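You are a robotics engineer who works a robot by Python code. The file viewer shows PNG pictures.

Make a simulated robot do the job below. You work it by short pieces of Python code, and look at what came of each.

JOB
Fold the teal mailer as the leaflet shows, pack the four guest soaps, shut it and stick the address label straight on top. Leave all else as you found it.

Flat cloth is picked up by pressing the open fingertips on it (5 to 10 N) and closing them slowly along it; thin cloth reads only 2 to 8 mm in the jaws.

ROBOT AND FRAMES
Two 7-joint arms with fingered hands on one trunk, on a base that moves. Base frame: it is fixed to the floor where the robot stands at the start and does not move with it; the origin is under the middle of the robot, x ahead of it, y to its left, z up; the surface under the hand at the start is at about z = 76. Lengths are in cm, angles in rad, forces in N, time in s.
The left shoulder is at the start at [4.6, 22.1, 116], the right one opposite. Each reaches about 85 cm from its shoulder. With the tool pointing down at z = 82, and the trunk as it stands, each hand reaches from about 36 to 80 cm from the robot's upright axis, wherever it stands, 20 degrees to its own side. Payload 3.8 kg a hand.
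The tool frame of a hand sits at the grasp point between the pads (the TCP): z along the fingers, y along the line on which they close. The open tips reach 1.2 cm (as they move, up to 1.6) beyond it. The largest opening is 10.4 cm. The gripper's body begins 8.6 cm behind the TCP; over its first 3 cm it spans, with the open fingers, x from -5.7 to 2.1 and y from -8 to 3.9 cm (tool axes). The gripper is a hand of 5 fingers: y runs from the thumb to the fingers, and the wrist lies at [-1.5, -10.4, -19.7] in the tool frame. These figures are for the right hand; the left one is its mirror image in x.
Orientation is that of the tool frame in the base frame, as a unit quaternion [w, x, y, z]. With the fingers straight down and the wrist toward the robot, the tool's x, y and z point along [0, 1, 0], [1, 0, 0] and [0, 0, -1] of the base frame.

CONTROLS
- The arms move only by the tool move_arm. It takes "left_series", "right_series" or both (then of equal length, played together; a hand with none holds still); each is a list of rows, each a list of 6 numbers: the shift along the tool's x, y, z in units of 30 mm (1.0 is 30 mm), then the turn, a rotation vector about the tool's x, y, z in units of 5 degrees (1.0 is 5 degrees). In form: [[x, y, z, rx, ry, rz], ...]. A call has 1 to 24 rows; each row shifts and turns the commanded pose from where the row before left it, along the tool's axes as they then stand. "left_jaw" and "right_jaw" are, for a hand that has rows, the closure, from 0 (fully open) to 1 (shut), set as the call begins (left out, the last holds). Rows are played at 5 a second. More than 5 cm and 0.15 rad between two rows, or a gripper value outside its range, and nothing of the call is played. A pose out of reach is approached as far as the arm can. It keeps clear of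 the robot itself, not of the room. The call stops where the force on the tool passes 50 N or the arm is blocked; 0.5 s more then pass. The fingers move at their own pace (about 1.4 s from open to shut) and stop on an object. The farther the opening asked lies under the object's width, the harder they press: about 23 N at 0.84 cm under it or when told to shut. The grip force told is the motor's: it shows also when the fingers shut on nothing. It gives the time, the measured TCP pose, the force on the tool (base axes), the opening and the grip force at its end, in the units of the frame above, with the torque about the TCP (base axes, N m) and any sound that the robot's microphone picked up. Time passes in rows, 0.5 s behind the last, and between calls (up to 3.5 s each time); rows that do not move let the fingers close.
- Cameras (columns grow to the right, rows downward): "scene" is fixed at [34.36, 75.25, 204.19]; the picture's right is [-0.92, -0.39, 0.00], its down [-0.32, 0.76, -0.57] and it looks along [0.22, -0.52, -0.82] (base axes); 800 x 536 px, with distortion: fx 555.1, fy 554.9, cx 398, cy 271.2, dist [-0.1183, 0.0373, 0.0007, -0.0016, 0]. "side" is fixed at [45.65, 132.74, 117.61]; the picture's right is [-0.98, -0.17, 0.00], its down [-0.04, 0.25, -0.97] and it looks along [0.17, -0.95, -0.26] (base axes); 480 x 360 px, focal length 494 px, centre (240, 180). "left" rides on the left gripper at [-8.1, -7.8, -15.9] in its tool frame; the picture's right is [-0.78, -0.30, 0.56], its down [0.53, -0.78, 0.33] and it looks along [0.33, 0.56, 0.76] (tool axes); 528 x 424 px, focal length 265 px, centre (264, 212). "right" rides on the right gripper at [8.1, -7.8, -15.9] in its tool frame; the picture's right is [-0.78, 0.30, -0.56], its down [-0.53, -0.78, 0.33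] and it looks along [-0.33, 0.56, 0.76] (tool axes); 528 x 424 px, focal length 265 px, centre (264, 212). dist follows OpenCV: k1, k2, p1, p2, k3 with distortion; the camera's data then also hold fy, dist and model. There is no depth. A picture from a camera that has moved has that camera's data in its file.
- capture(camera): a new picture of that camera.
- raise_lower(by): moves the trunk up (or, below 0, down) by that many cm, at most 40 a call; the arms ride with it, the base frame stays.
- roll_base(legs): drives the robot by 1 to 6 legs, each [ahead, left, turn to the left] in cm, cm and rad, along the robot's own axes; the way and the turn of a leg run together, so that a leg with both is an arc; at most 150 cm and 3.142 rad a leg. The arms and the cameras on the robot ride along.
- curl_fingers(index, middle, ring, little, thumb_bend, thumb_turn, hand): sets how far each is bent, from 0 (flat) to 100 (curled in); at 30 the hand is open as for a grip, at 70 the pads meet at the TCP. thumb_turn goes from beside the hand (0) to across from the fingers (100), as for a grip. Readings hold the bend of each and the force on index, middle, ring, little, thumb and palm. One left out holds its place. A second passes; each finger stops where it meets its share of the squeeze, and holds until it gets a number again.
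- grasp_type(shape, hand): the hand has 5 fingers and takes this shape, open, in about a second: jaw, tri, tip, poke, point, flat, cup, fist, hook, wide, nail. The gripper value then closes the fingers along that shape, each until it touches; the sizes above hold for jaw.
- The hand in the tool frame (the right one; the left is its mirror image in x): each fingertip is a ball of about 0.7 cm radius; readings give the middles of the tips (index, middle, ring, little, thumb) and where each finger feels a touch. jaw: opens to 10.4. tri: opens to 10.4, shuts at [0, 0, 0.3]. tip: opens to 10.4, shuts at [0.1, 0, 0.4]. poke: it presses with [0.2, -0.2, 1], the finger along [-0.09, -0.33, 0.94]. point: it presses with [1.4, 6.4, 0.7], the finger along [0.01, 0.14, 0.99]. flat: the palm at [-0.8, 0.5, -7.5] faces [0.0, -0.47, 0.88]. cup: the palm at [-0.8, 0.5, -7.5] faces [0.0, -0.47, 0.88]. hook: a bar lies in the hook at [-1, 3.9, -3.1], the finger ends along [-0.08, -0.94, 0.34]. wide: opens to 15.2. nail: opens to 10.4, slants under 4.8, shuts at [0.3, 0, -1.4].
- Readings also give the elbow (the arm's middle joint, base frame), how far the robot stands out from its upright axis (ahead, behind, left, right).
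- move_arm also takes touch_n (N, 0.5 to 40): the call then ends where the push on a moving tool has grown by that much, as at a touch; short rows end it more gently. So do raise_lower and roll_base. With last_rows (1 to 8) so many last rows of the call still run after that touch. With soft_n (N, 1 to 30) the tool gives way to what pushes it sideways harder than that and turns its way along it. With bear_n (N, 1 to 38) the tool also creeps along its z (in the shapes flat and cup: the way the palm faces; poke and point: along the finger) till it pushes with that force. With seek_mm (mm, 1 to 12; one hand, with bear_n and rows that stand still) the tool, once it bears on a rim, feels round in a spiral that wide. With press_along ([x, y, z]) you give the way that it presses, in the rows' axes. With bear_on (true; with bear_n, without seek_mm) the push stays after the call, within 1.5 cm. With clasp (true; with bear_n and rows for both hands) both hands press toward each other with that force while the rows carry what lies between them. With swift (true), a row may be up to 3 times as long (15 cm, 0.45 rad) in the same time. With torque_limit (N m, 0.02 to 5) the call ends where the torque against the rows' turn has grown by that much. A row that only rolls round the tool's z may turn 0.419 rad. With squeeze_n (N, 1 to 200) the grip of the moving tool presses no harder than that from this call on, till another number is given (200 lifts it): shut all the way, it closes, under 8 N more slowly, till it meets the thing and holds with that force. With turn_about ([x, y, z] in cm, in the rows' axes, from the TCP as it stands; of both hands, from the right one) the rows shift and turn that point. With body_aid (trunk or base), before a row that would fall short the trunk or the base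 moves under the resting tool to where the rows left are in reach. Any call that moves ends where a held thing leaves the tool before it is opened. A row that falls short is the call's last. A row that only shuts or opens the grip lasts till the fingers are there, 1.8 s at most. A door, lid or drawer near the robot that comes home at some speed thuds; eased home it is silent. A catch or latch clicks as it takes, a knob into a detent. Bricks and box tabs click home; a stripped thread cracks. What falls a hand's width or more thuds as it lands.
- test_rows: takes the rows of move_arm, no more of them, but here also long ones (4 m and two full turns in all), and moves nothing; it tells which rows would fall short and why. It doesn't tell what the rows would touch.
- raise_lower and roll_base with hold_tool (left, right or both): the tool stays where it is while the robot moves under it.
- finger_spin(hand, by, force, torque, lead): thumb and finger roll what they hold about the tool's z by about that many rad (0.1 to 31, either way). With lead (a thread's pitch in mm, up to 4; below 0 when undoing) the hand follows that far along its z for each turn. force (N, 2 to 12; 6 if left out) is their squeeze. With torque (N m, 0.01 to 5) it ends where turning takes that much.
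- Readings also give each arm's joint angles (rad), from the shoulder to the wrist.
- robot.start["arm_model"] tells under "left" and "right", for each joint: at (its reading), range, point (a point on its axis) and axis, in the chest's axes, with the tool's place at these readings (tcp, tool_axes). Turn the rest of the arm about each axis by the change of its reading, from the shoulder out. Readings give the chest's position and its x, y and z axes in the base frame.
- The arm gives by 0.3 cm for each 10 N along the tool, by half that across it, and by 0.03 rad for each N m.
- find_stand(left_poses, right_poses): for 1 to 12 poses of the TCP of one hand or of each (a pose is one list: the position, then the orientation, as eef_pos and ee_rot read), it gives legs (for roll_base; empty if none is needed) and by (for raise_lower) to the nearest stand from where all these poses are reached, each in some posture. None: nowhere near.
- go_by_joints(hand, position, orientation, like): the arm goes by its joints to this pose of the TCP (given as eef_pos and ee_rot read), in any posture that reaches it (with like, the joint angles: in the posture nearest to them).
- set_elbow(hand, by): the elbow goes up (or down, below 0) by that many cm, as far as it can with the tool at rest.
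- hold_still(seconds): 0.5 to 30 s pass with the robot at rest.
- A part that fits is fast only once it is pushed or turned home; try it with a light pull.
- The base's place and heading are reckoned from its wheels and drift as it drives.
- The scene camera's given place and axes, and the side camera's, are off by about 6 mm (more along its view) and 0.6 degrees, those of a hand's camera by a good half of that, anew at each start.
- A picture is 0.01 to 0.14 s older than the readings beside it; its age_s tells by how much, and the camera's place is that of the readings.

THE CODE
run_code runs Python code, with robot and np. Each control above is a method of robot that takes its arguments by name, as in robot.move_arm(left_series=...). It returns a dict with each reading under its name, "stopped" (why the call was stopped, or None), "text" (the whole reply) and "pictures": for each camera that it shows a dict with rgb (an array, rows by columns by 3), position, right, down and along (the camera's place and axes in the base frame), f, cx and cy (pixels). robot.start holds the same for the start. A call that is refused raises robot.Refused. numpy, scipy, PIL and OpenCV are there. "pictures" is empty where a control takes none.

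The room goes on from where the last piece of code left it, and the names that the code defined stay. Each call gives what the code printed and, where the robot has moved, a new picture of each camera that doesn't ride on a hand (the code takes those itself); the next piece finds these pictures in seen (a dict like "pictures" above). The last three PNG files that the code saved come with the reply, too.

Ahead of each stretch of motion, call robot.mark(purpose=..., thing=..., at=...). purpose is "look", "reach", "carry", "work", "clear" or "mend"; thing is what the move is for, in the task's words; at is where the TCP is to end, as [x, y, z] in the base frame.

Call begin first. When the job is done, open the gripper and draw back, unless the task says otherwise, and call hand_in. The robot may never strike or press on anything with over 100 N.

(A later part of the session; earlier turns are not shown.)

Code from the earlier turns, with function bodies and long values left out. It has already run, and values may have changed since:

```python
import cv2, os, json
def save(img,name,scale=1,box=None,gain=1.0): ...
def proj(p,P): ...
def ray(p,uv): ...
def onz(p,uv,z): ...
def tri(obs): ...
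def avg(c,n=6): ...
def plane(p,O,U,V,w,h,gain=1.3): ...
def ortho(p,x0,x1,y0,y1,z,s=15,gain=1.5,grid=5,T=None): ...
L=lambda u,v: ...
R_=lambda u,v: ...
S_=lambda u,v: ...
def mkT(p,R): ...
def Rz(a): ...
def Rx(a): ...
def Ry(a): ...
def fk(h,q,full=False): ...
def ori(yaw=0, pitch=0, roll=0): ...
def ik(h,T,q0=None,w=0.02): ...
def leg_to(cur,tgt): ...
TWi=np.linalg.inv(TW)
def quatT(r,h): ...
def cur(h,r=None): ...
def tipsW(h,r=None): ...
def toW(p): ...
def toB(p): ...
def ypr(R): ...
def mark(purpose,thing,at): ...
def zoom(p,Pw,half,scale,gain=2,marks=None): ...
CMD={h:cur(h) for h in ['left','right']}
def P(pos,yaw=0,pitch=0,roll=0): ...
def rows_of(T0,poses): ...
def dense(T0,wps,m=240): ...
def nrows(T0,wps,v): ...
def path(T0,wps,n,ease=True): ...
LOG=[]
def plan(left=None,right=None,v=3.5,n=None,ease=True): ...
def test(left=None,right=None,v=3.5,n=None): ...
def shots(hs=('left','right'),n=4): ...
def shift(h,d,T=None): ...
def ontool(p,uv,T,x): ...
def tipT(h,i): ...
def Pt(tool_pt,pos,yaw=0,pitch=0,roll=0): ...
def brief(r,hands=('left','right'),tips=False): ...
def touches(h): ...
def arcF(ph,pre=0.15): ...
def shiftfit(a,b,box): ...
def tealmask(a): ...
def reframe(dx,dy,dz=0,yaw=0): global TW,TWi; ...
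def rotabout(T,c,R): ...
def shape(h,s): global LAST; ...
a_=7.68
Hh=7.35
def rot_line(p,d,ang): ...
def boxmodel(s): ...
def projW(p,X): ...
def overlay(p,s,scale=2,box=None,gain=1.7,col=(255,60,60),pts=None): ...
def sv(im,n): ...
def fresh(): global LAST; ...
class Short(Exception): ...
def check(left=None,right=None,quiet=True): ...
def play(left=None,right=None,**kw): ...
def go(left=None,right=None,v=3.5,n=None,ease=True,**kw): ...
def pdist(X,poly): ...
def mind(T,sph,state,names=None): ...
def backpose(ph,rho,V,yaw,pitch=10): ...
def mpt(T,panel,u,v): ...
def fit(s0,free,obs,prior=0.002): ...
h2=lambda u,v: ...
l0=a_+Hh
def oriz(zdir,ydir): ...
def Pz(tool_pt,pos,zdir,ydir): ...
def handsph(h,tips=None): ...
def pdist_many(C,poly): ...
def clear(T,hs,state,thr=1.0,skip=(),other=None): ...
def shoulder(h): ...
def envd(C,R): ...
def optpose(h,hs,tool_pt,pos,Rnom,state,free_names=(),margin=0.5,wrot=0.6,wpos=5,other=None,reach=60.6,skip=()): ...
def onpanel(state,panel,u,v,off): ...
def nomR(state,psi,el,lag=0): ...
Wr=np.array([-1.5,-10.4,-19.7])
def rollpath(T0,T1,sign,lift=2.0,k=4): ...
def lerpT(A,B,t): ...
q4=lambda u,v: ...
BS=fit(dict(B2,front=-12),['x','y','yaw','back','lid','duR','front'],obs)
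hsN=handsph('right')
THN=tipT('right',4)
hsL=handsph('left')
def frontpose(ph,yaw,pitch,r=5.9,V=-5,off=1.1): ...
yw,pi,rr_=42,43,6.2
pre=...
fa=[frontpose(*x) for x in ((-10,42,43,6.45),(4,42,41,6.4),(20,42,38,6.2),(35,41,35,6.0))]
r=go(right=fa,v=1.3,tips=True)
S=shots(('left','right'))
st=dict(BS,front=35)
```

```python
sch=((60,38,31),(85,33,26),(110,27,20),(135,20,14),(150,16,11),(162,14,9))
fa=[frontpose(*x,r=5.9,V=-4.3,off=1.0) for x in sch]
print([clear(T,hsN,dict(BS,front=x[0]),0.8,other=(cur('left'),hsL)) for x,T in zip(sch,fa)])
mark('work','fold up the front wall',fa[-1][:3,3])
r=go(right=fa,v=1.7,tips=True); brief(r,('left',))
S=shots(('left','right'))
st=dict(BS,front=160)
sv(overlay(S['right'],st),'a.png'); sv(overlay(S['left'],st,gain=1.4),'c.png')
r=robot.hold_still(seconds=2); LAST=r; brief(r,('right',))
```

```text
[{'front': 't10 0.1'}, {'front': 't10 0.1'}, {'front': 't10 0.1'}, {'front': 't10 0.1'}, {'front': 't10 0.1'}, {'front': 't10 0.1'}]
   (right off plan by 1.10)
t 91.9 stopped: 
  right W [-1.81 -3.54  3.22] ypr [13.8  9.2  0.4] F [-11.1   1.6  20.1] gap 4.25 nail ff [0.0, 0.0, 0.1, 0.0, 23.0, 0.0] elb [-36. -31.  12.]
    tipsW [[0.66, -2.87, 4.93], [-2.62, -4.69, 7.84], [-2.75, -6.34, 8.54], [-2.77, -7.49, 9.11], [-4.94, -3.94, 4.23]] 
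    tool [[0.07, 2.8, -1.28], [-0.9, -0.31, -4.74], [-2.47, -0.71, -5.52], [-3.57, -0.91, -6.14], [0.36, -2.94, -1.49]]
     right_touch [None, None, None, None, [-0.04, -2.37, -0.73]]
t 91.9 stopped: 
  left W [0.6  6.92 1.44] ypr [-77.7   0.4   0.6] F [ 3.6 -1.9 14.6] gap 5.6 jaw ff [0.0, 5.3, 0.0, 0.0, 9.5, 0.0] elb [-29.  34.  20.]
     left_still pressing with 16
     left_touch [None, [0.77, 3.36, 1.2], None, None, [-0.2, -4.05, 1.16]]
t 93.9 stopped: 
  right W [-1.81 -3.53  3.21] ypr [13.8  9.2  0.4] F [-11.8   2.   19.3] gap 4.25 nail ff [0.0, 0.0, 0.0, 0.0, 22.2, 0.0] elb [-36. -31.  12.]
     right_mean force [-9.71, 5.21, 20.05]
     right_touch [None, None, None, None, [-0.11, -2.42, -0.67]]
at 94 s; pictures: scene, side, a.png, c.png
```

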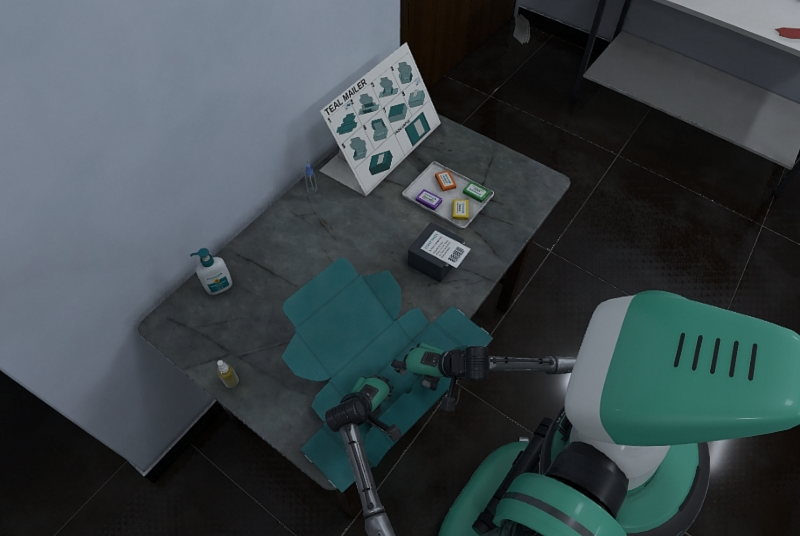

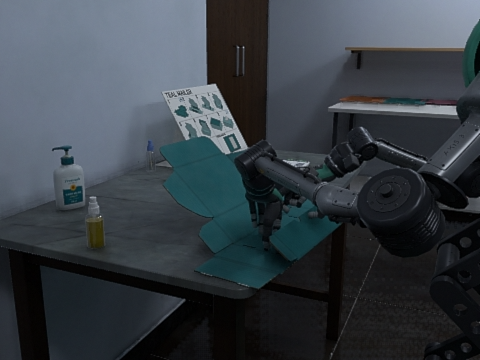

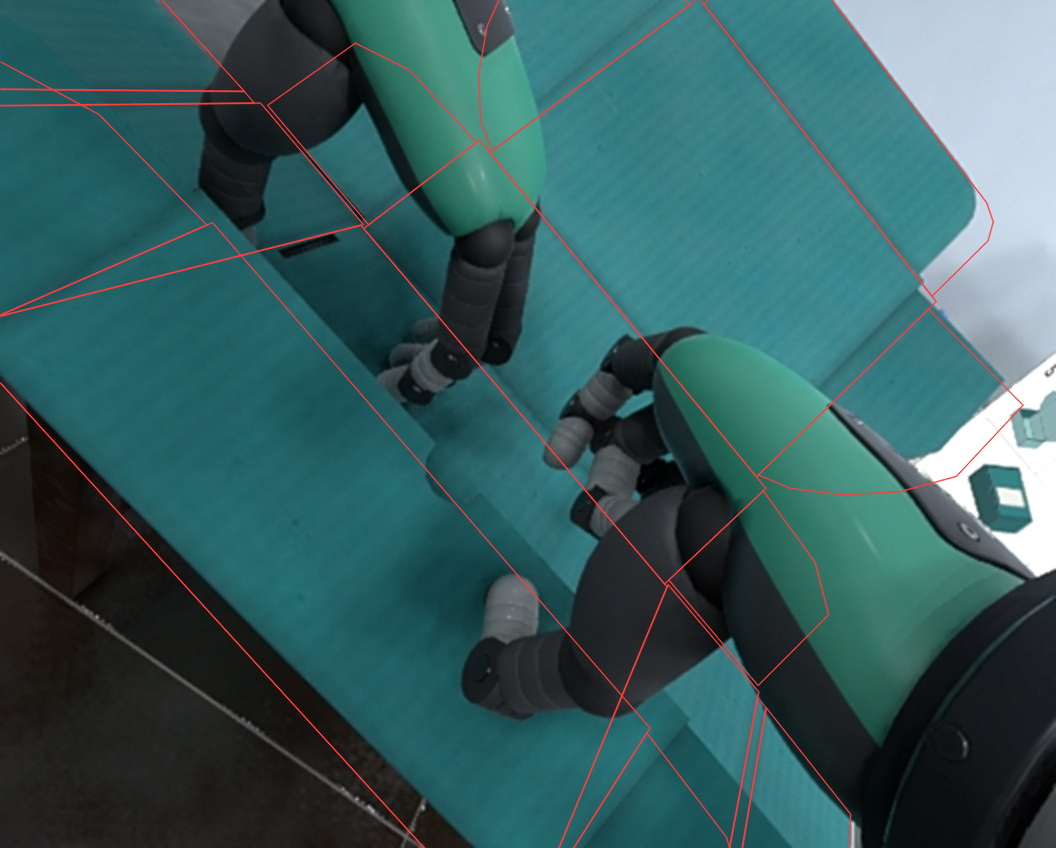

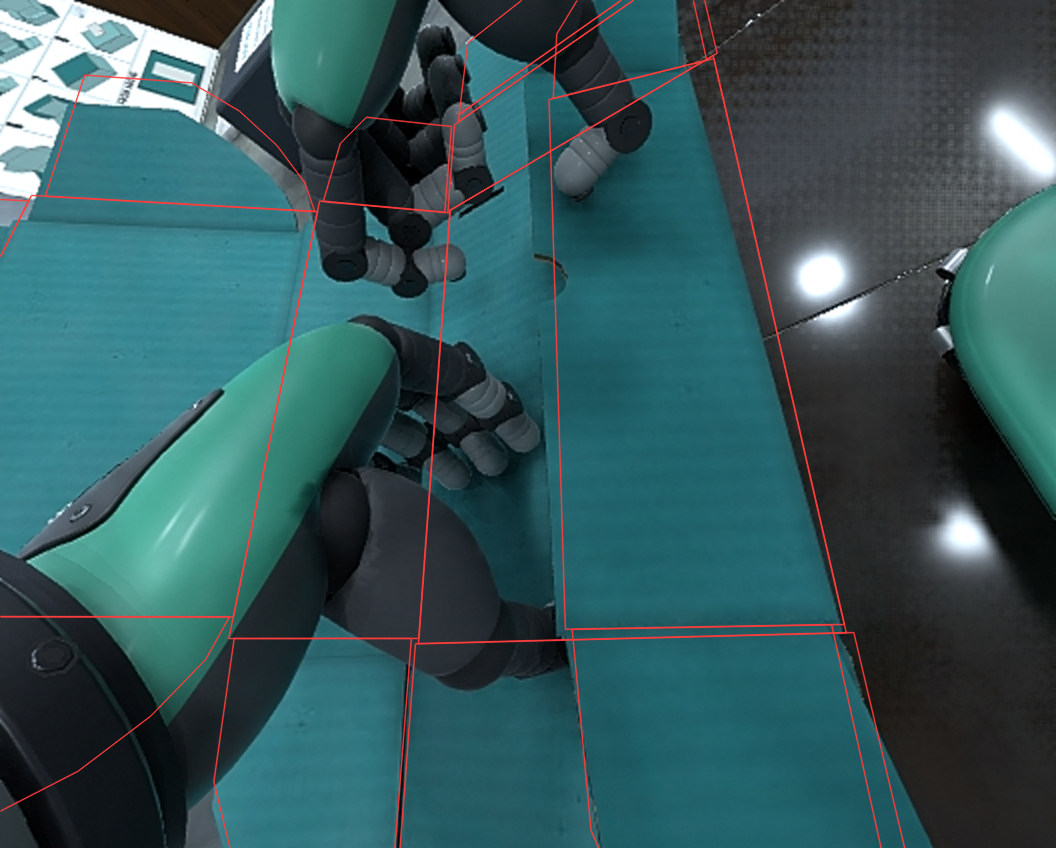

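```python
obs=[(S['left'],('floor',4.1,-11.15),h2(481,201)),(S['left'],('front',-a_-Hh+1.0,0),h2(566,277)),(S['right'],('front',-a_-Hh+1.0,0),h2(433,487)),(S['left'],('lid',l0+.1,-10.75),h2(297,231)),(S['right'],('floor',4.1,11.15),h2(309,245)),(S['right'],('front',-a_-Hh,-11.55),h2(689,720)),(S['right'],('floor',a_+.15,11.6),h2(366,222)),(S['left'],('front',-a_-Hh,11.55),h2(556,640))]
BS=fit(dict(BS,front=150),['x','y','yaw','back','front'],obs)
sch=((135,20,14),(110,27,20),(90,33,24),(72,38,26))
fa=[frontpose(*x,r=5.9,V=-4.3,off=1.1) for x in sch]
mark('clear','front wall of the teal mailer',fa[-1][:3,3])
r=go(right=fa,v=2.0,tips=True); brief(r,('left',))
S=shots(('left','right'))
st=dict(BS,front=72)
sv(overlay(S['right'],st),'a.png'); sv(overlay(S['left'],st,gain=1.4),'c.png')
```

```text
{'x': -1.11, 'y': -0.36, 'yaw': -6.33, 'back': 40.88, 'front': 143.45} res [1.4 0.5 0.7 3.1 0.9 0.4 2.2 3.8]
   (right off plan by 1.18)
t 96.4 stopped: 
  right W [-9.27 -1.96  4.5 ] ypr [38.1 25.9 -0.1] F [ 0.6 -0.9  0.3] gap 4.17 nail ff [0.1, 0.0, 0.1, 0.1, 0.0, 0.1] elb [-42. -40.  14.]
    tipsW [[-7.77, -0.69, 6.87], [-10.57, -4.11, 8.63], [-10.15, -5.78, 9.16], [-9.83, -6.92, 9.63], [-11.92, -3.85, 4.63]] 
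    tool [[0.07, 2.8, -1.28], [-0.9, -0.31, -4.74], [-2.47, -0.71, -5.52], [-3.57, -0.91, -6.14], [0.15, -2.87, -1.54]]
t 96.4 stopped: 
  left W [0.82 6.85 1.57] ypr [-78.1   0.2   0.1] F [-0.7  0.  16.1] gap 5.77 jaw ff [0.0, 6.2, 0.0, 0.0, 9.7, 0.0] elb [-29.  34.  20.]
     left_still pressing with 16
     left_touch [None, [0.76, 3.47, 1.21], None, None, [-0.5, -4.18, 1.03]]
at 96 s; pictures: scene, side, a.png, c.png
```

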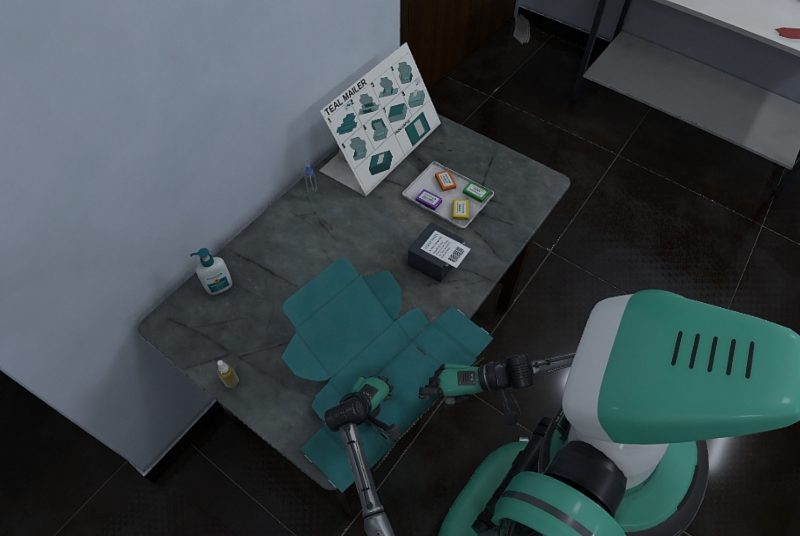

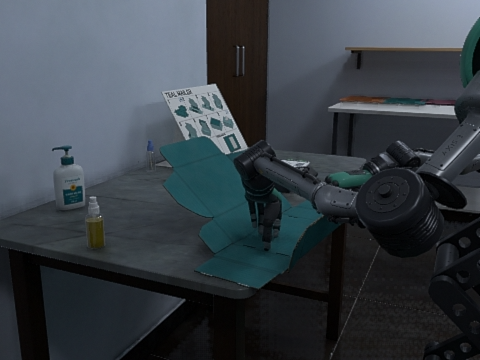

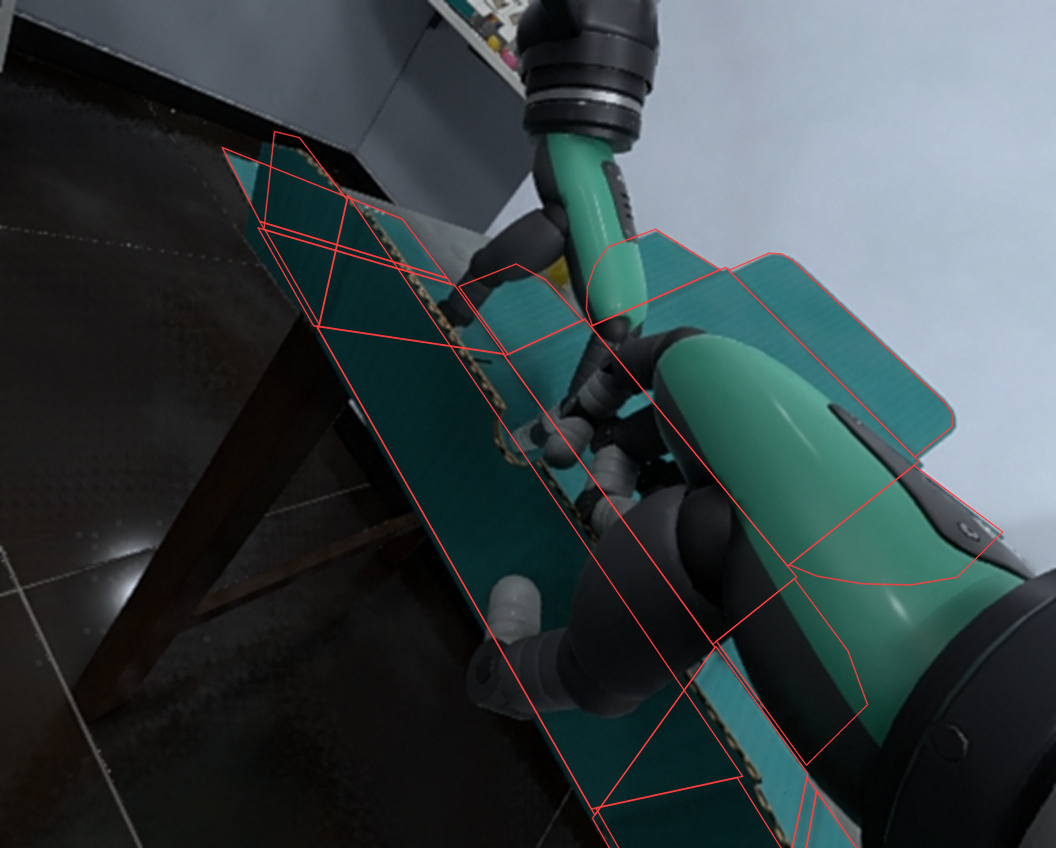

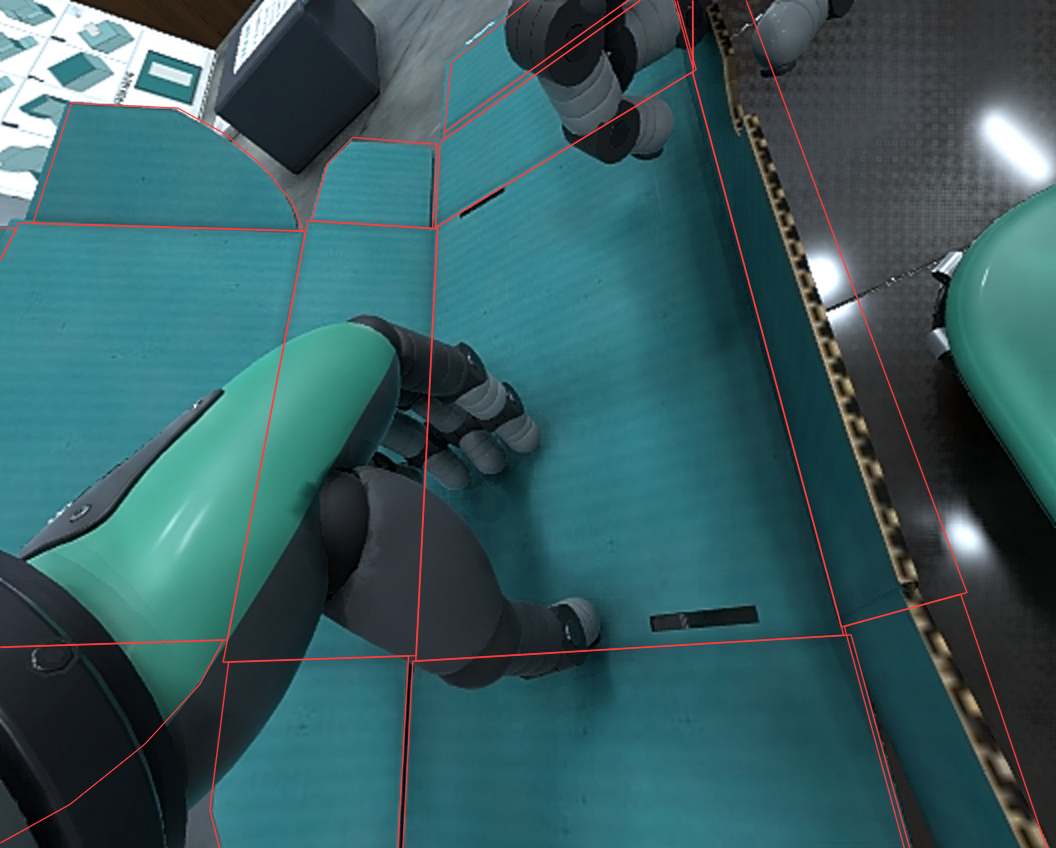

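```python
def _play(left=None,right=None,lj=None,rj=None,show=True,tips=False,**kw):
    global LAST
    ser={h:v for h,v in (('left',left),('right',right)) if v is not None}
    n=len(next(iter(ser.values()))); k=int(np.ceil(n/24)); sz=int(np.ceil(n/k))
    for i in range(0,n,sz):
        a={h+'_series':rows_of(CMD[h],v[i:i+sz]) for h,v in ser.items()}
        if i==0:
            if lj is not None: a['left_jaw']=lj
            if rj is not None: a['right_jaw']=rj
        r=robot.move_arm(**a,**kw); LAST=r; LOG.append(r['text'])
        for h,v in ser.items():
            CMD[h]=v[i:i+sz][-1]
            e=np.linalg.norm(cur(h)[:3,3]-CMD[h][:3,3])
            if r['stopped'] or 'bear_n' in kw or 'soft_n' in kw or 'out of reach' in r['text']:
                T=cur(h); F=TWi[:3,:3]@r[h+'_ft_force']
                if np.linalg.norm(F)>2 and 'measured one' not in (r['stopped'] or ''): T[:3,3]-=0.03*F
                CMD[h]=T
            if e>0.35 and show: print('   (%s off plan by %.2f)'%(h,e))
        if r['stopped'] or 'out of reach' in r['text']: break
    if show: brief(r,tuple(ser),tips)
    return r
CMD['right']=cur('right')
o1=[(S['left'],('front',-a_-Hh,11.55),h2(908,583)),(S['left'],('front',-a_-Hh,1.05),h2(747,118))]
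B3=fit(dict(BS,front=80),['front'],o1)
p=avg('left',6)
def diffview(p0,p1,box,scale=3):
    g=lambda p:np.clip(p['rgb'][box[1]:box[3],box[0]:box[2]].mean(2)*2,0,255).astype(np.uint8)
    return cv2.resize(np.dstack([g(p0),g(p1),g(p1)]),None,fx=scale,fy=scale,interpolation=cv2.INTER_CUBIC)
sv(diffview(S['left'],p,(300,0,528,424),2),'a.png')
```

```text
{'front': 77.77} res [6.8 1.7]
at 96 s; pictures: a.png
```

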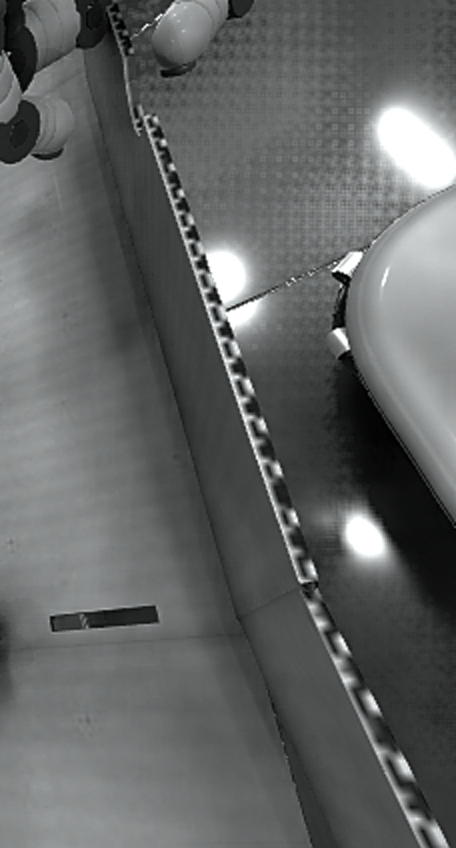

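```python
BS.update(front=79,lid=-2,back=41,duR=29)
J20=[[0.6,5.02,0.5],[-1.11,5.12,0.43],[-2.8,5.24,0.07],[-4.25,5.22,-1.64],[0,-5.1,0.34]]
hsR=handsph('right',J20); MT=np.array(J20[1])
JL=[[-0.58,5.02,0.4],[1.12,5.1,0.4],[2.78,5.2,0.03],[4.28,5.2,-1.64],[0,-5.1,0.27]]
hsL2=handsph('left',JL)
by=BS['yaw']
Lh=P(onpanel(BS,'floor',0.8,23.0,1.15),by-12,0)
for ph in (41,90,120,143): print('L',ph,clear(Lh,hsL2,dict(BS,back=ph),2.0,skip=('iwL','spL','table')))
print((np.array(JL)@Lh[:3,:3].T+Lh[:3,3]).round(1))
ins=[]
for v,off in ((-20.5,-2.6),(-15,-2.4),(-10.5,-2.0),(-7.5,-1.5)):
    T=optpose('right',hsR,MT,onpanel(BS,'lid',22,v,off),nomR(BS,80,0.12,6),BS,margin=0.9,wpos=1); ins.append(T)
    print(v,(T@np.r_[MT,1])[:3].round(1),T[:3,2].round(2),T[:3,1].round(2),clear(T,hsR,BS,1.5),(T@np.r_[Wr,1])[:3].round(0))
arc=[]
for ph,psi,el,lag in ((52,82,.15,5),(70,90,.12,5),(90,98,.1,8),(110,104,.05,12),(125,104,0,18),(136,104,-.05,22),(144,104,-.1,26)):
    st=dict(BS,back=ph,lid=2,duR=31)
    T=optpose('right',hsR,MT,onpanel(st,'lid',21,-7.3,-1.0),nomR(st,psi,el,lag),st,free_names=('m10','r10','i10'),margin=0.7); arc.append(T)
    print(ph,(T@np.r_[MT,1])[:3].round(1),T[:3,2].round(2),T[:3,1].round(2),clear(T,hsR,st,0.9,other=(Lh,hsL2)),(T@np.r_[Wr,1])[:3].round(0))
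```

```text
L 41 {'owL': 'i10 1.5'}
L 90 {'owL': 'i10 1.5'}
L 120 {'beL': 'i5 1.6', 'owL': 'i10 1.5'}
L 143 {'beL': 'i8 1.7', 'owL': 'i10 1.5'}
[[ 6.8 20.3  1.1]
 [ 7.4 21.9  1.1]
 [ 8.  23.4  1.5]
 [ 8.5 24.8  3.2]
 [-2.6 24.   1.3]]
-20.5 [ 16.8 -22.8   7.7] [ 0.3   0.95 -0.09] [ 0.49 -0.23 -0.84] {} [  3. -38.  22.]
-15 [ 17.3 -17.5   7.7] [0.19 0.96 0.19] [ 0.57  0.06 -0.82] {} [  4. -38.  16.]
-10.5 [ 17.5 -13.    8. ] [0.19 0.96 0.19] [ 0.57  0.06 -0.82] {'lid': 'r10 1.2', 'duR': 'r10 1.2'} [  5. -33.  17.]
-7.5 [ 17.7 -10.    8.3] [0.13 0.96 0.23] [ 0.6   0.11 -0.79] {'lid': 'm10 0.9', 'duR': 'l7 0.9'} [  5. -31.  16.]
52 [14.5 -9.4 10.4] [-0.08  0.95  0.31] [ 0.76  0.26 -0.59] {'lid': 'm10 0.2', 'duR': 'l7 0.8'} [  4. -32.  13.]
70 [11.  -9.1 12.6] [-0.2   0.97  0.11] [ 0.89  0.23 -0.38] {'lid': 'm10 0.2', 'duR': 'l8 0.8'} [  1. -32.  16.]
90 [ 6.5 -8.6 13.7] [-0.21  0.97 -0.12] [ 0.98  0.2  -0.1 ] {'lid': 'm10 0.2', 'duR': 't2 0.7'} [ -4. -31.  17.]
110 [ 1.9 -8.  13.2] [-0.11  0.95 -0.28] [0.96 0.17 0.22] {'lid': 'm10 0.2', 'duR': 't2 0.7'} [-11. -30.  15.]
125 [-1.2 -7.7 11.8] [-0.26  0.94 -0.23] [0.85 0.34 0.4 ] {'front': 't10 0.6', 'lid': 'r10 0.2', 'feR': 't10 0.7', 'duR': 't2 0.6'} [ -9. -32.  10.]
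136 [-3.3 -7.6 10.3] [ 0.15  0.9  -0.4 ] [0.82 0.12 0.56] {'front': 't10 0.7', 'lid': 'r10 0.2', 'feR': 't4 0.4', 'duR': 't0 0.1'} [-19. -28.   9.]
144 [-4.5 -7.3  8.9] [ 0.31  0.76 -0.57] [0.79 0.13 0.6 ] {'lid': 'm10 0.2', 'duR': 'l10 0.6'} [-23. -25.  11.]
at 96 s; pictures: none, as the robot has not moved
```

```python
TIPS35=[[0.58,5.3,0.35],[-1.15,5.4,0.4],[-2.79,5.5,0.0],[-4.3,5.3,-1.7],[4.04,5.56,-4.69]]
hsR=handsph('right',TIPS35); MT=np.array(TIPS35[1])
ins=[]
for v,off in ((-20.5,-2.8),(-15,-2.4),(-10.5,-2.0),(-7.5,-1.5)):
    T=optpose('right',hsR,MT,onpanel(BS,'lid',22,v,off),nomR(BS,82,0.17,4),BS,margin=0.7,wpos=1); ins.append(T)
    print(v,(T@np.r_[MT,1])[:3].round(1),T[:3,2].round(2),T[:3,1].round(2),clear(T,hsR,BS,1.5),(T@np.r_[Wr,1])[:3].round(0))
arc=[]
for ph,psi,el,lag in ((52,88,.25,2),(70,97,.3,2),(90,106,.35,3),(110,112,.4,5),(125,114,.45,7),(136,114,.5,9),(144,114,.55,10)):
    st=dict(BS,back=ph,lid=2,duR=31)
    T=optpose('right',hsR,MT,onpanel(st,'lid',21,-7.0,-1.0),nomR(st,psi,el,lag),st,free_names=('m10','r10','i10'),margin=0.6); arc.append(T)
    print(ph,(T@np.r_[MT,1])[:3].round(1),T[:3,2].round(2),T[:3,1].round(2),clear(T,hsR,st,0.9,other=(Lh,hsL2)),(T@np.r_[Wr,1])[:3].round(0))
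T1=shift('right',[-2,-1,2.5],ins[0])
T0=P([-12,-13,14],45,30)
Rw=[shift('right',[-1.5,-1.5,3.5]),T0]+rollpath(T0,T1,1,2.0,6)
hsN=handsph('right')
print([clear(T,hsN,BS,1.5) for T in path(CMD['right'],Rw,14)])
print(check(right=Rw+ins+arc,quiet=False))
```

```text
-20.5 [ 16.9 -22.9   7.5] [ 0.26  0.96 -0.09] [ 0.49 -0.22 -0.84] {} [  4. -39.  23.]
-15 [ 17.3 -17.5   7.7] [0.12 0.97 0.22] [ 0.6   0.1  -0.79] {} [  5. -38.  16.]
-10.5 [ 17.5 -13.    8. ] [0.12 0.97 0.22] [ 0.6   0.1  -0.79] {'lid': 'm10 1.2', 'duR': 'm10 1.2'} [  5. -34.  16.]
-7.5 [ 17.6 -10.1   8.4] [0.01 0.93 0.37] [ 0.57  0.3  -0.77] {'lid': 'm10 0.7', 'duR': 't2 0.7'} [  8. -33.  13.]
52 [14.5 -9.1 10.4] [-0.19  0.93  0.31] [ 0.75  0.34 -0.56] {'lid': 'm10 0.2', 'duR': 't2 0.6'} [  6. -33.  13.]
70 [11.  -8.8 12.7] [-0.34  0.94  0.09] [ 0.86  0.35 -0.37] {'lid': 'm10 0.2', 'duR': 't2 0.6'} [  4. -33.  16.]
90 [ 6.5 -8.3 13.7] [-0.37  0.91 -0.2 ] [ 0.93  0.35 -0.15] {'lid': 'm10 0.2', 'duR': 't2 0.6'} [ -1. -32.  20.]
110 [ 2.  -7.7 13.2] [-0.27  0.86 -0.43] [0.94 0.34 0.08] {'lid': 'm10 0.2', 'duR': 't2 0.6'} [ -7. -31.  20.]
125 [-1.2 -7.4 11.8] [-0.14  0.83 -0.53] [0.9  0.33 0.27] {'lid': 'm10 0.2', 'duR': 't2 0.6'} [-12. -30.  18.]
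136 [-3.2 -7.2 10.2] [-0.04  0.82 -0.57] [0.85 0.32 0.42] {'lid': 'm10 0.2', 'duR': 't2 0.6'} [-16. -29.  15.]
144 [-4.5 -7.   8.9] [ 0.01  0.8  -0.59] [0.79 0.35 0.49] {'lid': 'm10 0.2', 'duR': 'l10 0.9'} [-17. -29.  13.]
roll 136.23365104178257
[{'front': 'i10 1.3'}, {}, {}, {}, {}, {}, {}, {}, {}, {}, {}, {}, {}, {}]
right hand would fall short: row 2, 3 (row 2: joint 4 at its end (1 is at the shoulder); short by 5.8 cm and 0.07 rad; another posture of the arm reaches the last pose; with body_aid the robot looks for a place from which the rows are in reach)
False
at 96 s; pictures: scene, side
```

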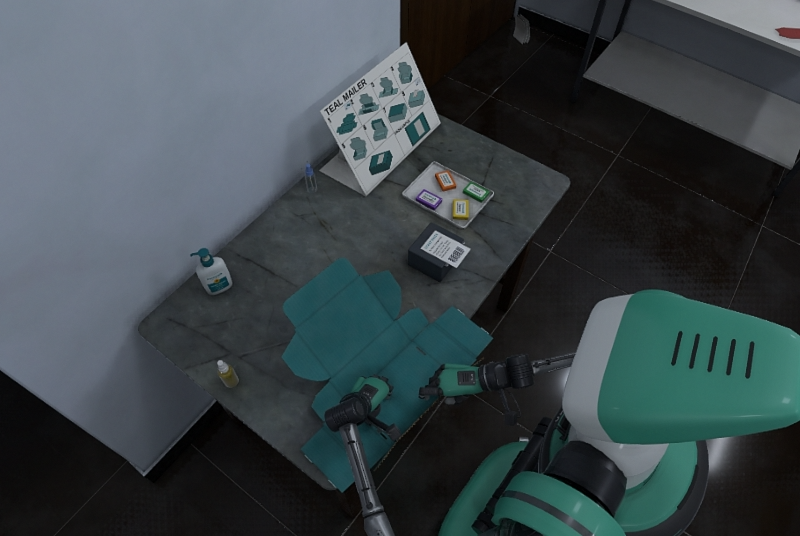

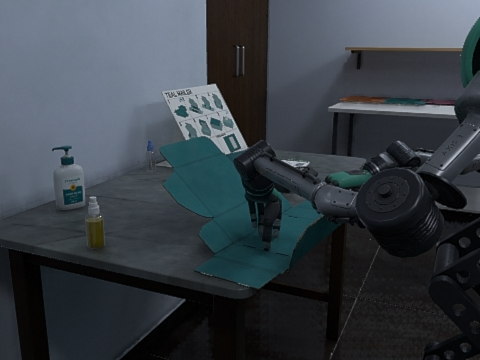

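```python
ins[0]=lerpT(ins[0],shift('right',[-0.4,-5.3,0.8],ins[1]),0.6); print(clear(ins[0],hsR,BS,2.0))
T1=shift('right',[-2,-1,2.5],ins[0])
T0=P([-4.5,-10,12.5],48,30)
Rw=[shift('right',[-1.0,-1.0,3.6]),shift('right',[0.5,-3,7]),T0]+rollpath(T0,T1,1,2.0,6)
print([clear(T,hsN,BS,1.2,other=(cur('left'),hsL)) for T in path(CMD['right'],Rw,20)])
assert check(right=Rw+ins+arc,quiet=False)
CMD['left']=cur('left')
Lw=[shift('left',[0,0.5,1.6]),P([1.5,15,3.5],-50,0),shift('left',[0,0,0.9],Lh)]
print([clear(T,hsL,BS,1.0,skip=('table',)) for T in path(CMD['left'],Lw,8)])
assert check(left=Lw)
mark('mend','back wall of the teal mailer',Rw[-1][:3,3])
rp=path(CMD['right'],Rw,nrows(CMD['right'],Rw,4.0)); n=len(rp); print(n)
k=min(16,n-8)
lp=[shift('left',[0,0,-0.3])]*0+[CMD['left']]*(n-k)+path(CMD['left'],Lw,k)
r=play(lp,rp)
r=robot.curl_fingers(index=35,middle=35,ring=35,little=35,thumb_bend=0,thumb_turn=0,hand='right'); LAST=r; brief(r,('right',),True)
mark('work','hold the mailer down by its side flap',Lh[:3,3])
r=go(left=[shift('left',[0,0,-1.5])],n=5,ease=False,touch_n=4,lj=0.16,tips=True)
S=shots(('left','right','side'))
sv(overlay(S['right'],BS),'a.png'); sv(overlay(S['side'],BS,4,(100,70,400,290)),'b.png'); sv(overlay(S['left'],BS,gain=1.4),'c.png')
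```

```text
{'disp': 'l0 0.6', 'label': 'palm 1.8'}
roll 138.34702667729604
[{'front': 'm8 1.1'}, {}, {}, {}, {}, {}, {}, {}, {}, {}, {}, {}, {}, {}, {}, {}, {}, {}, {}, {}]
every row is in reach
[{}, {}, {}, {}, {}, {}, {}, {'iwL': 't10 0.8'}]
27
   (left off plan by 1.15)
   (left off plan by 1.00)
t 103.5 stopped: 
  left W [ 1.99 22.55  1.47] ypr [-18.1  -0.4  -0.3] F [-0.8 -0.8  3.3] gap 5.7 jaw ff [2.1, 0.6, 0.1, 0.1, 0.0, 0.0] elb [-38.  40.  22.]
     left_touch [[-0.99, 3.75, 1.19], [0.8, 3.51, 1.25], None, None, None]
  right W [ 12.78 -24.28  15.49] ypr [-104.   -96.4   33.7] F [ 0.9 -0.1  0.7] gap 4.17 nail ff [0.0, 0.1, 0.0, 0.0, 0.0, 0.1] elb [-30. -48.  24.]
t 104.8 stopped: 
  right W [ 12.79 -24.28  15.48] ypr [-104.   -96.4   33.7] F [0.6 0.7 0.2] gap 7.18 fingers ff [0.1, 0.0, 0.0, 0.0, 0.0, 0.0] elb [-30. -48.  24.]
    tipsW [[14.44, -24.9, 13.97], [11.98, -26.43, 14.13], [9.93, -27.02, 13.67], [8.84, -27.7, 13.15], [10.11, -24.78, 21.32]] 
    tool [[0.62, 2.19, -0.45], [-0.97, 0.72, -2.38], [-2.76, -0.04, -3.37], [-3.79, -0.21, -4.28], [1.17, -6.32, -0.43]]
     right_mean force [0.24, -0.15, 0.18]
   (left off plan by 0.54)
t 105.8 stopped: stopped in row 3 (left hand): the force on the tool changed by as much as was asked; the commanded pose now li
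  left W [ 2.07 22.52  1.43] ypr [-18.2  -0.3  -0.2] F [ 0.3 -0.6  0.4] gap 8.94 jaw ff [0.1, 0.3, 0.0, 0.0, 0.0, 0.1] elb [-38.  40.  22.]
    tipsW [[6.81, 20.39, 1.09], [8.03, 21.7, 1.07], [7.76, 23.57, 1.39], [8.06, 24.97, 2.81], [-2.92, 24.14, 1.05]] 
    tool [[-0.55, 5.17, 0.32], [1.08, 5.92, 0.33], [2.77, 5.08, 0.0], [4.19, 4.92, -1.42], [-0.02, -5.24, 0.4]]
     left_touch [None, [0.76, 6.11, 1.13], None, None, None]
at 106 s; pictures: scene, side, a.png, b.png, c.png
```

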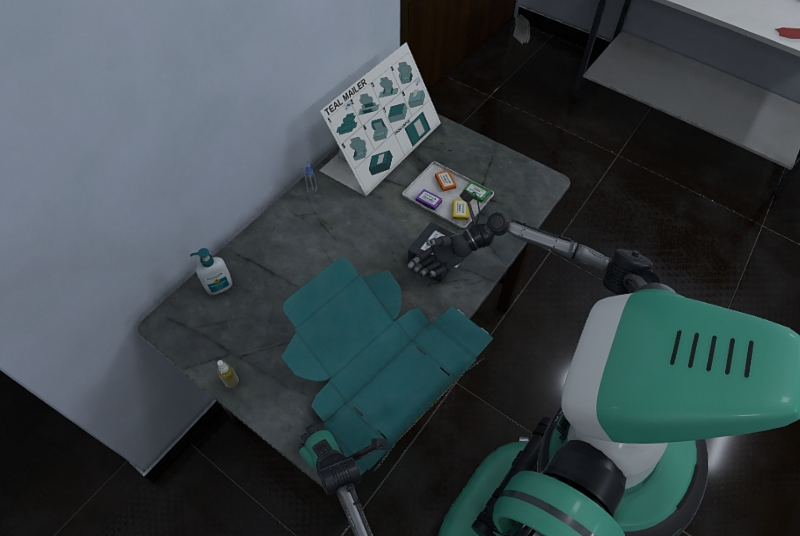

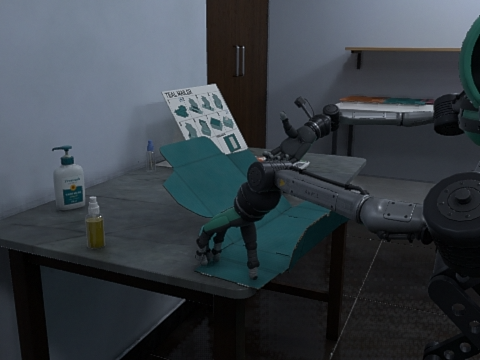

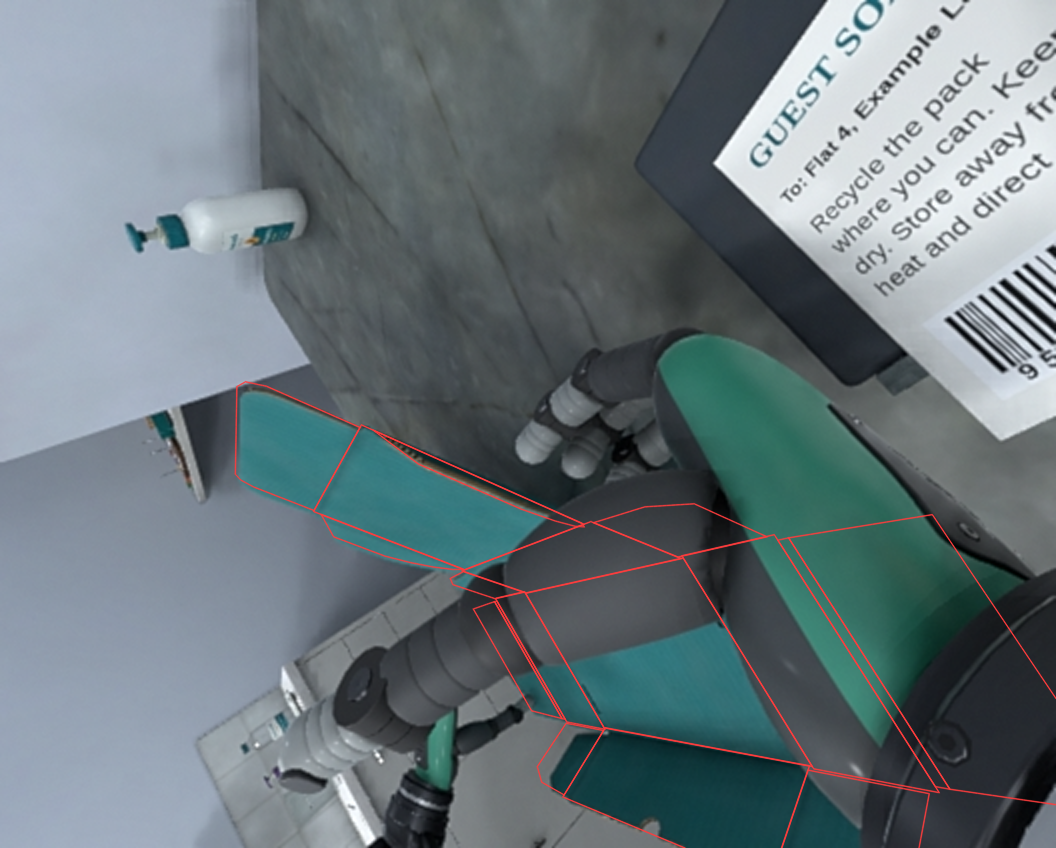

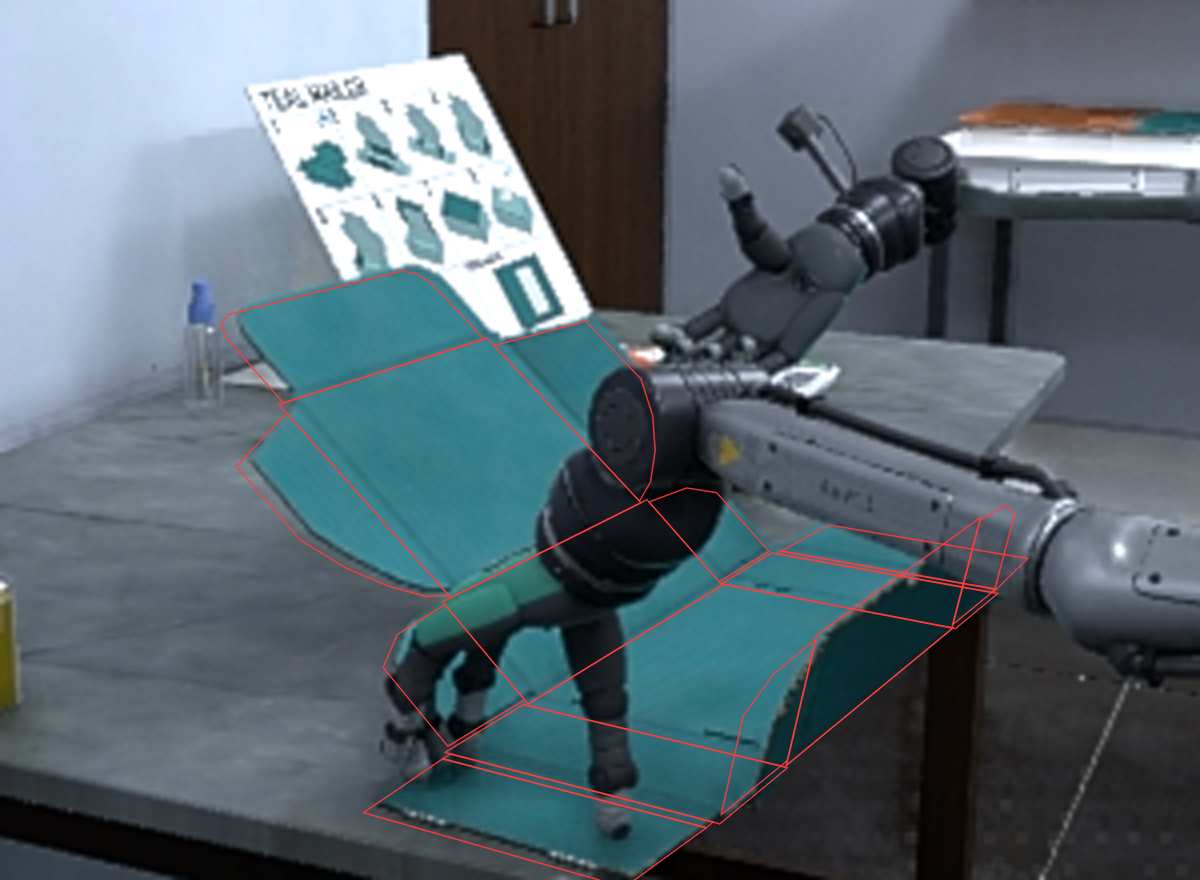

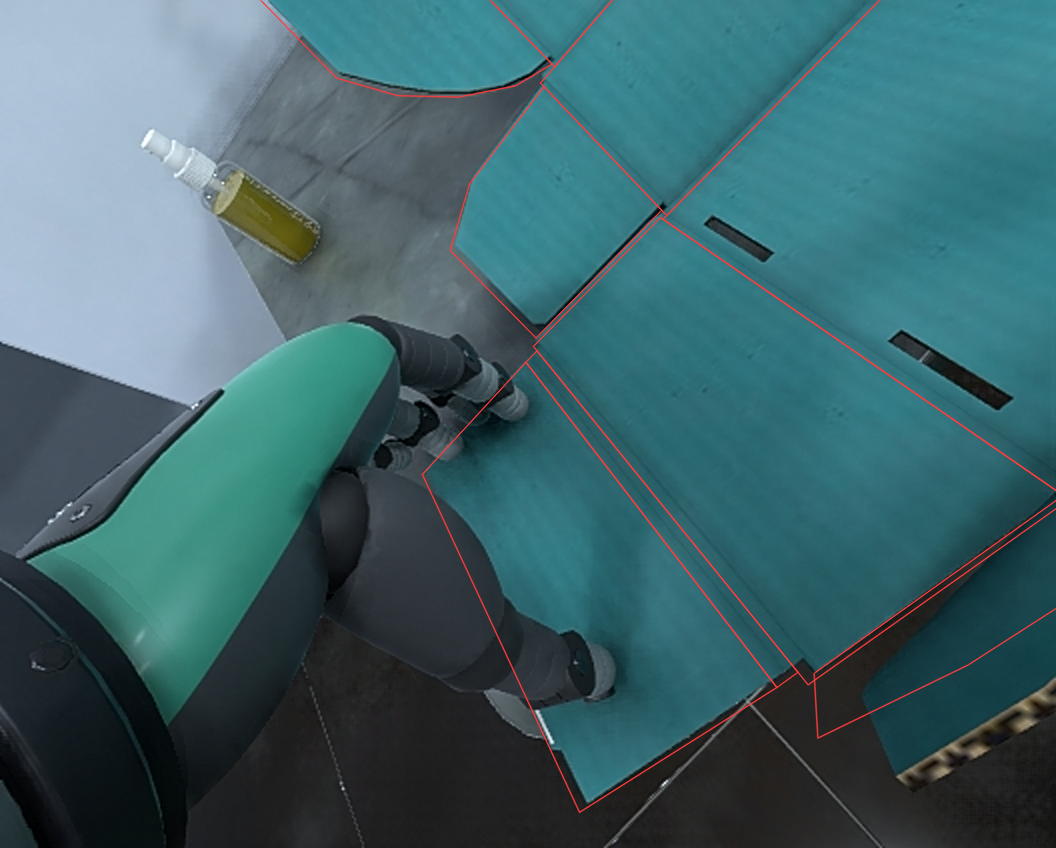

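```python
brief(LAST,('right',),True); print(LAST['right_bend'],LAST['right_joint angles'])
```

```text
t 105.8 stopped: stopped in row 3 (left hand): the force on the tool changed by as much as was asked; the commanded pose now li
  right W [ 12.82 -24.28  15.47] ypr [-104.   -96.4   33.7] F [ 0.4 -0.7  0.4] gap 10.41 fingers ff [0.0, 0.1, 0.0, 0.1, 0.0, 0.0] elb [-30. -48.  24.]
    tipsW [[15.25, -24.37, 13.03], [13.72, -24.78, 11.91], [11.76, -25.16, 11.81], [9.78, -26.19, 12.24], [11.33, -26.28, 24.11]] 
    tool [[0.63, 3.39, 0.12], [-1.15, 3.46, -0.66], [-2.71, 2.45, -1.4], [-3.86, 1.01, -2.72], [3.99, -7.93, -1.43]]
[50.0, 54.0, 64.0, 74.0, 0.0, 65.0] [0.597, 0.883, -0.513, 1.431, 1.97, -0.869, 1.288]
at 106 s; pictures: none, as the robot has not moved
```

```python
r=play(left=[CMD['left']]*6,bear_n=22,bear_on=True,tips=True); brief(LAST,('right',),True); print(LAST['right_bend'])
S=shots(('right','side'))
sv(overlay(S['right'],BS),'a.png'); sv(overlay(S['side'],None,4,(100,70,400,290)),'b.png')
```

```text
(left off plan by 0.39)
t 107.5 stopped: 
  left W [ 2.4  22.35  1.3 ] ypr [-18.3   1.3   0.1] F [-0.4 -0.7 22.4] gap 8.54 jaw ff [0.0, 15.0, 0.0, 0.1, 7.4, 0.0] elb [-38.  40.  22.]
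    tipsW [[7.14, 20.21, 1.1], [7.55, 21.77, 1.0], [8.09, 23.39, 1.42], [8.47, 24.95, 2.84], [-2.63, 24.02, 0.96]] 
    tool [[-0.55, 5.17, 0.32], [1.06, 5.07, 0.42], [2.77, 5.08, 0.0], [4.37, 4.99, -1.42], [0.01, -5.3, 0.22]]
     left_mean force [0.63, -0.48, 17.15]
     left_still pressing with 22
     left_touch [None, [0.83, 5.04, 1.22], None, None, [-0.24, -5.89, 0.84]]
t 107.5 stopped: 
  right W [ 12.6  -24.33  15.66] ypr [-104.   -96.5   33.8] F [1.  0.1 0.5] gap 14.72 fingers ff [0.1, 0.0, 0.0, 0.0, 0.0, 0.0] elb [-30. -48.  24.]
    tipsW [[16.12, -24.13, 11.6], [14.79, -23.86, 10.75], [12.83, -24.09, 10.54], [10.53, -25.12, 11.28], [16.29, -32.89, 25.17]] 
    tool [[0.55, 5.34, 0.44], [-1.05, 5.28, 0.39], [-2.7, 4.36, -0.21], [-3.94, 2.47, -1.56], [9.98, -5.58, -6.83]]
     right_mean force [-0.01, 0.05, 0.13]
[34.0, 35.0, 43.0, 60.0, 0.0, 22.0]
at 108 s; pictures: scene, side, a.png, b.png
```

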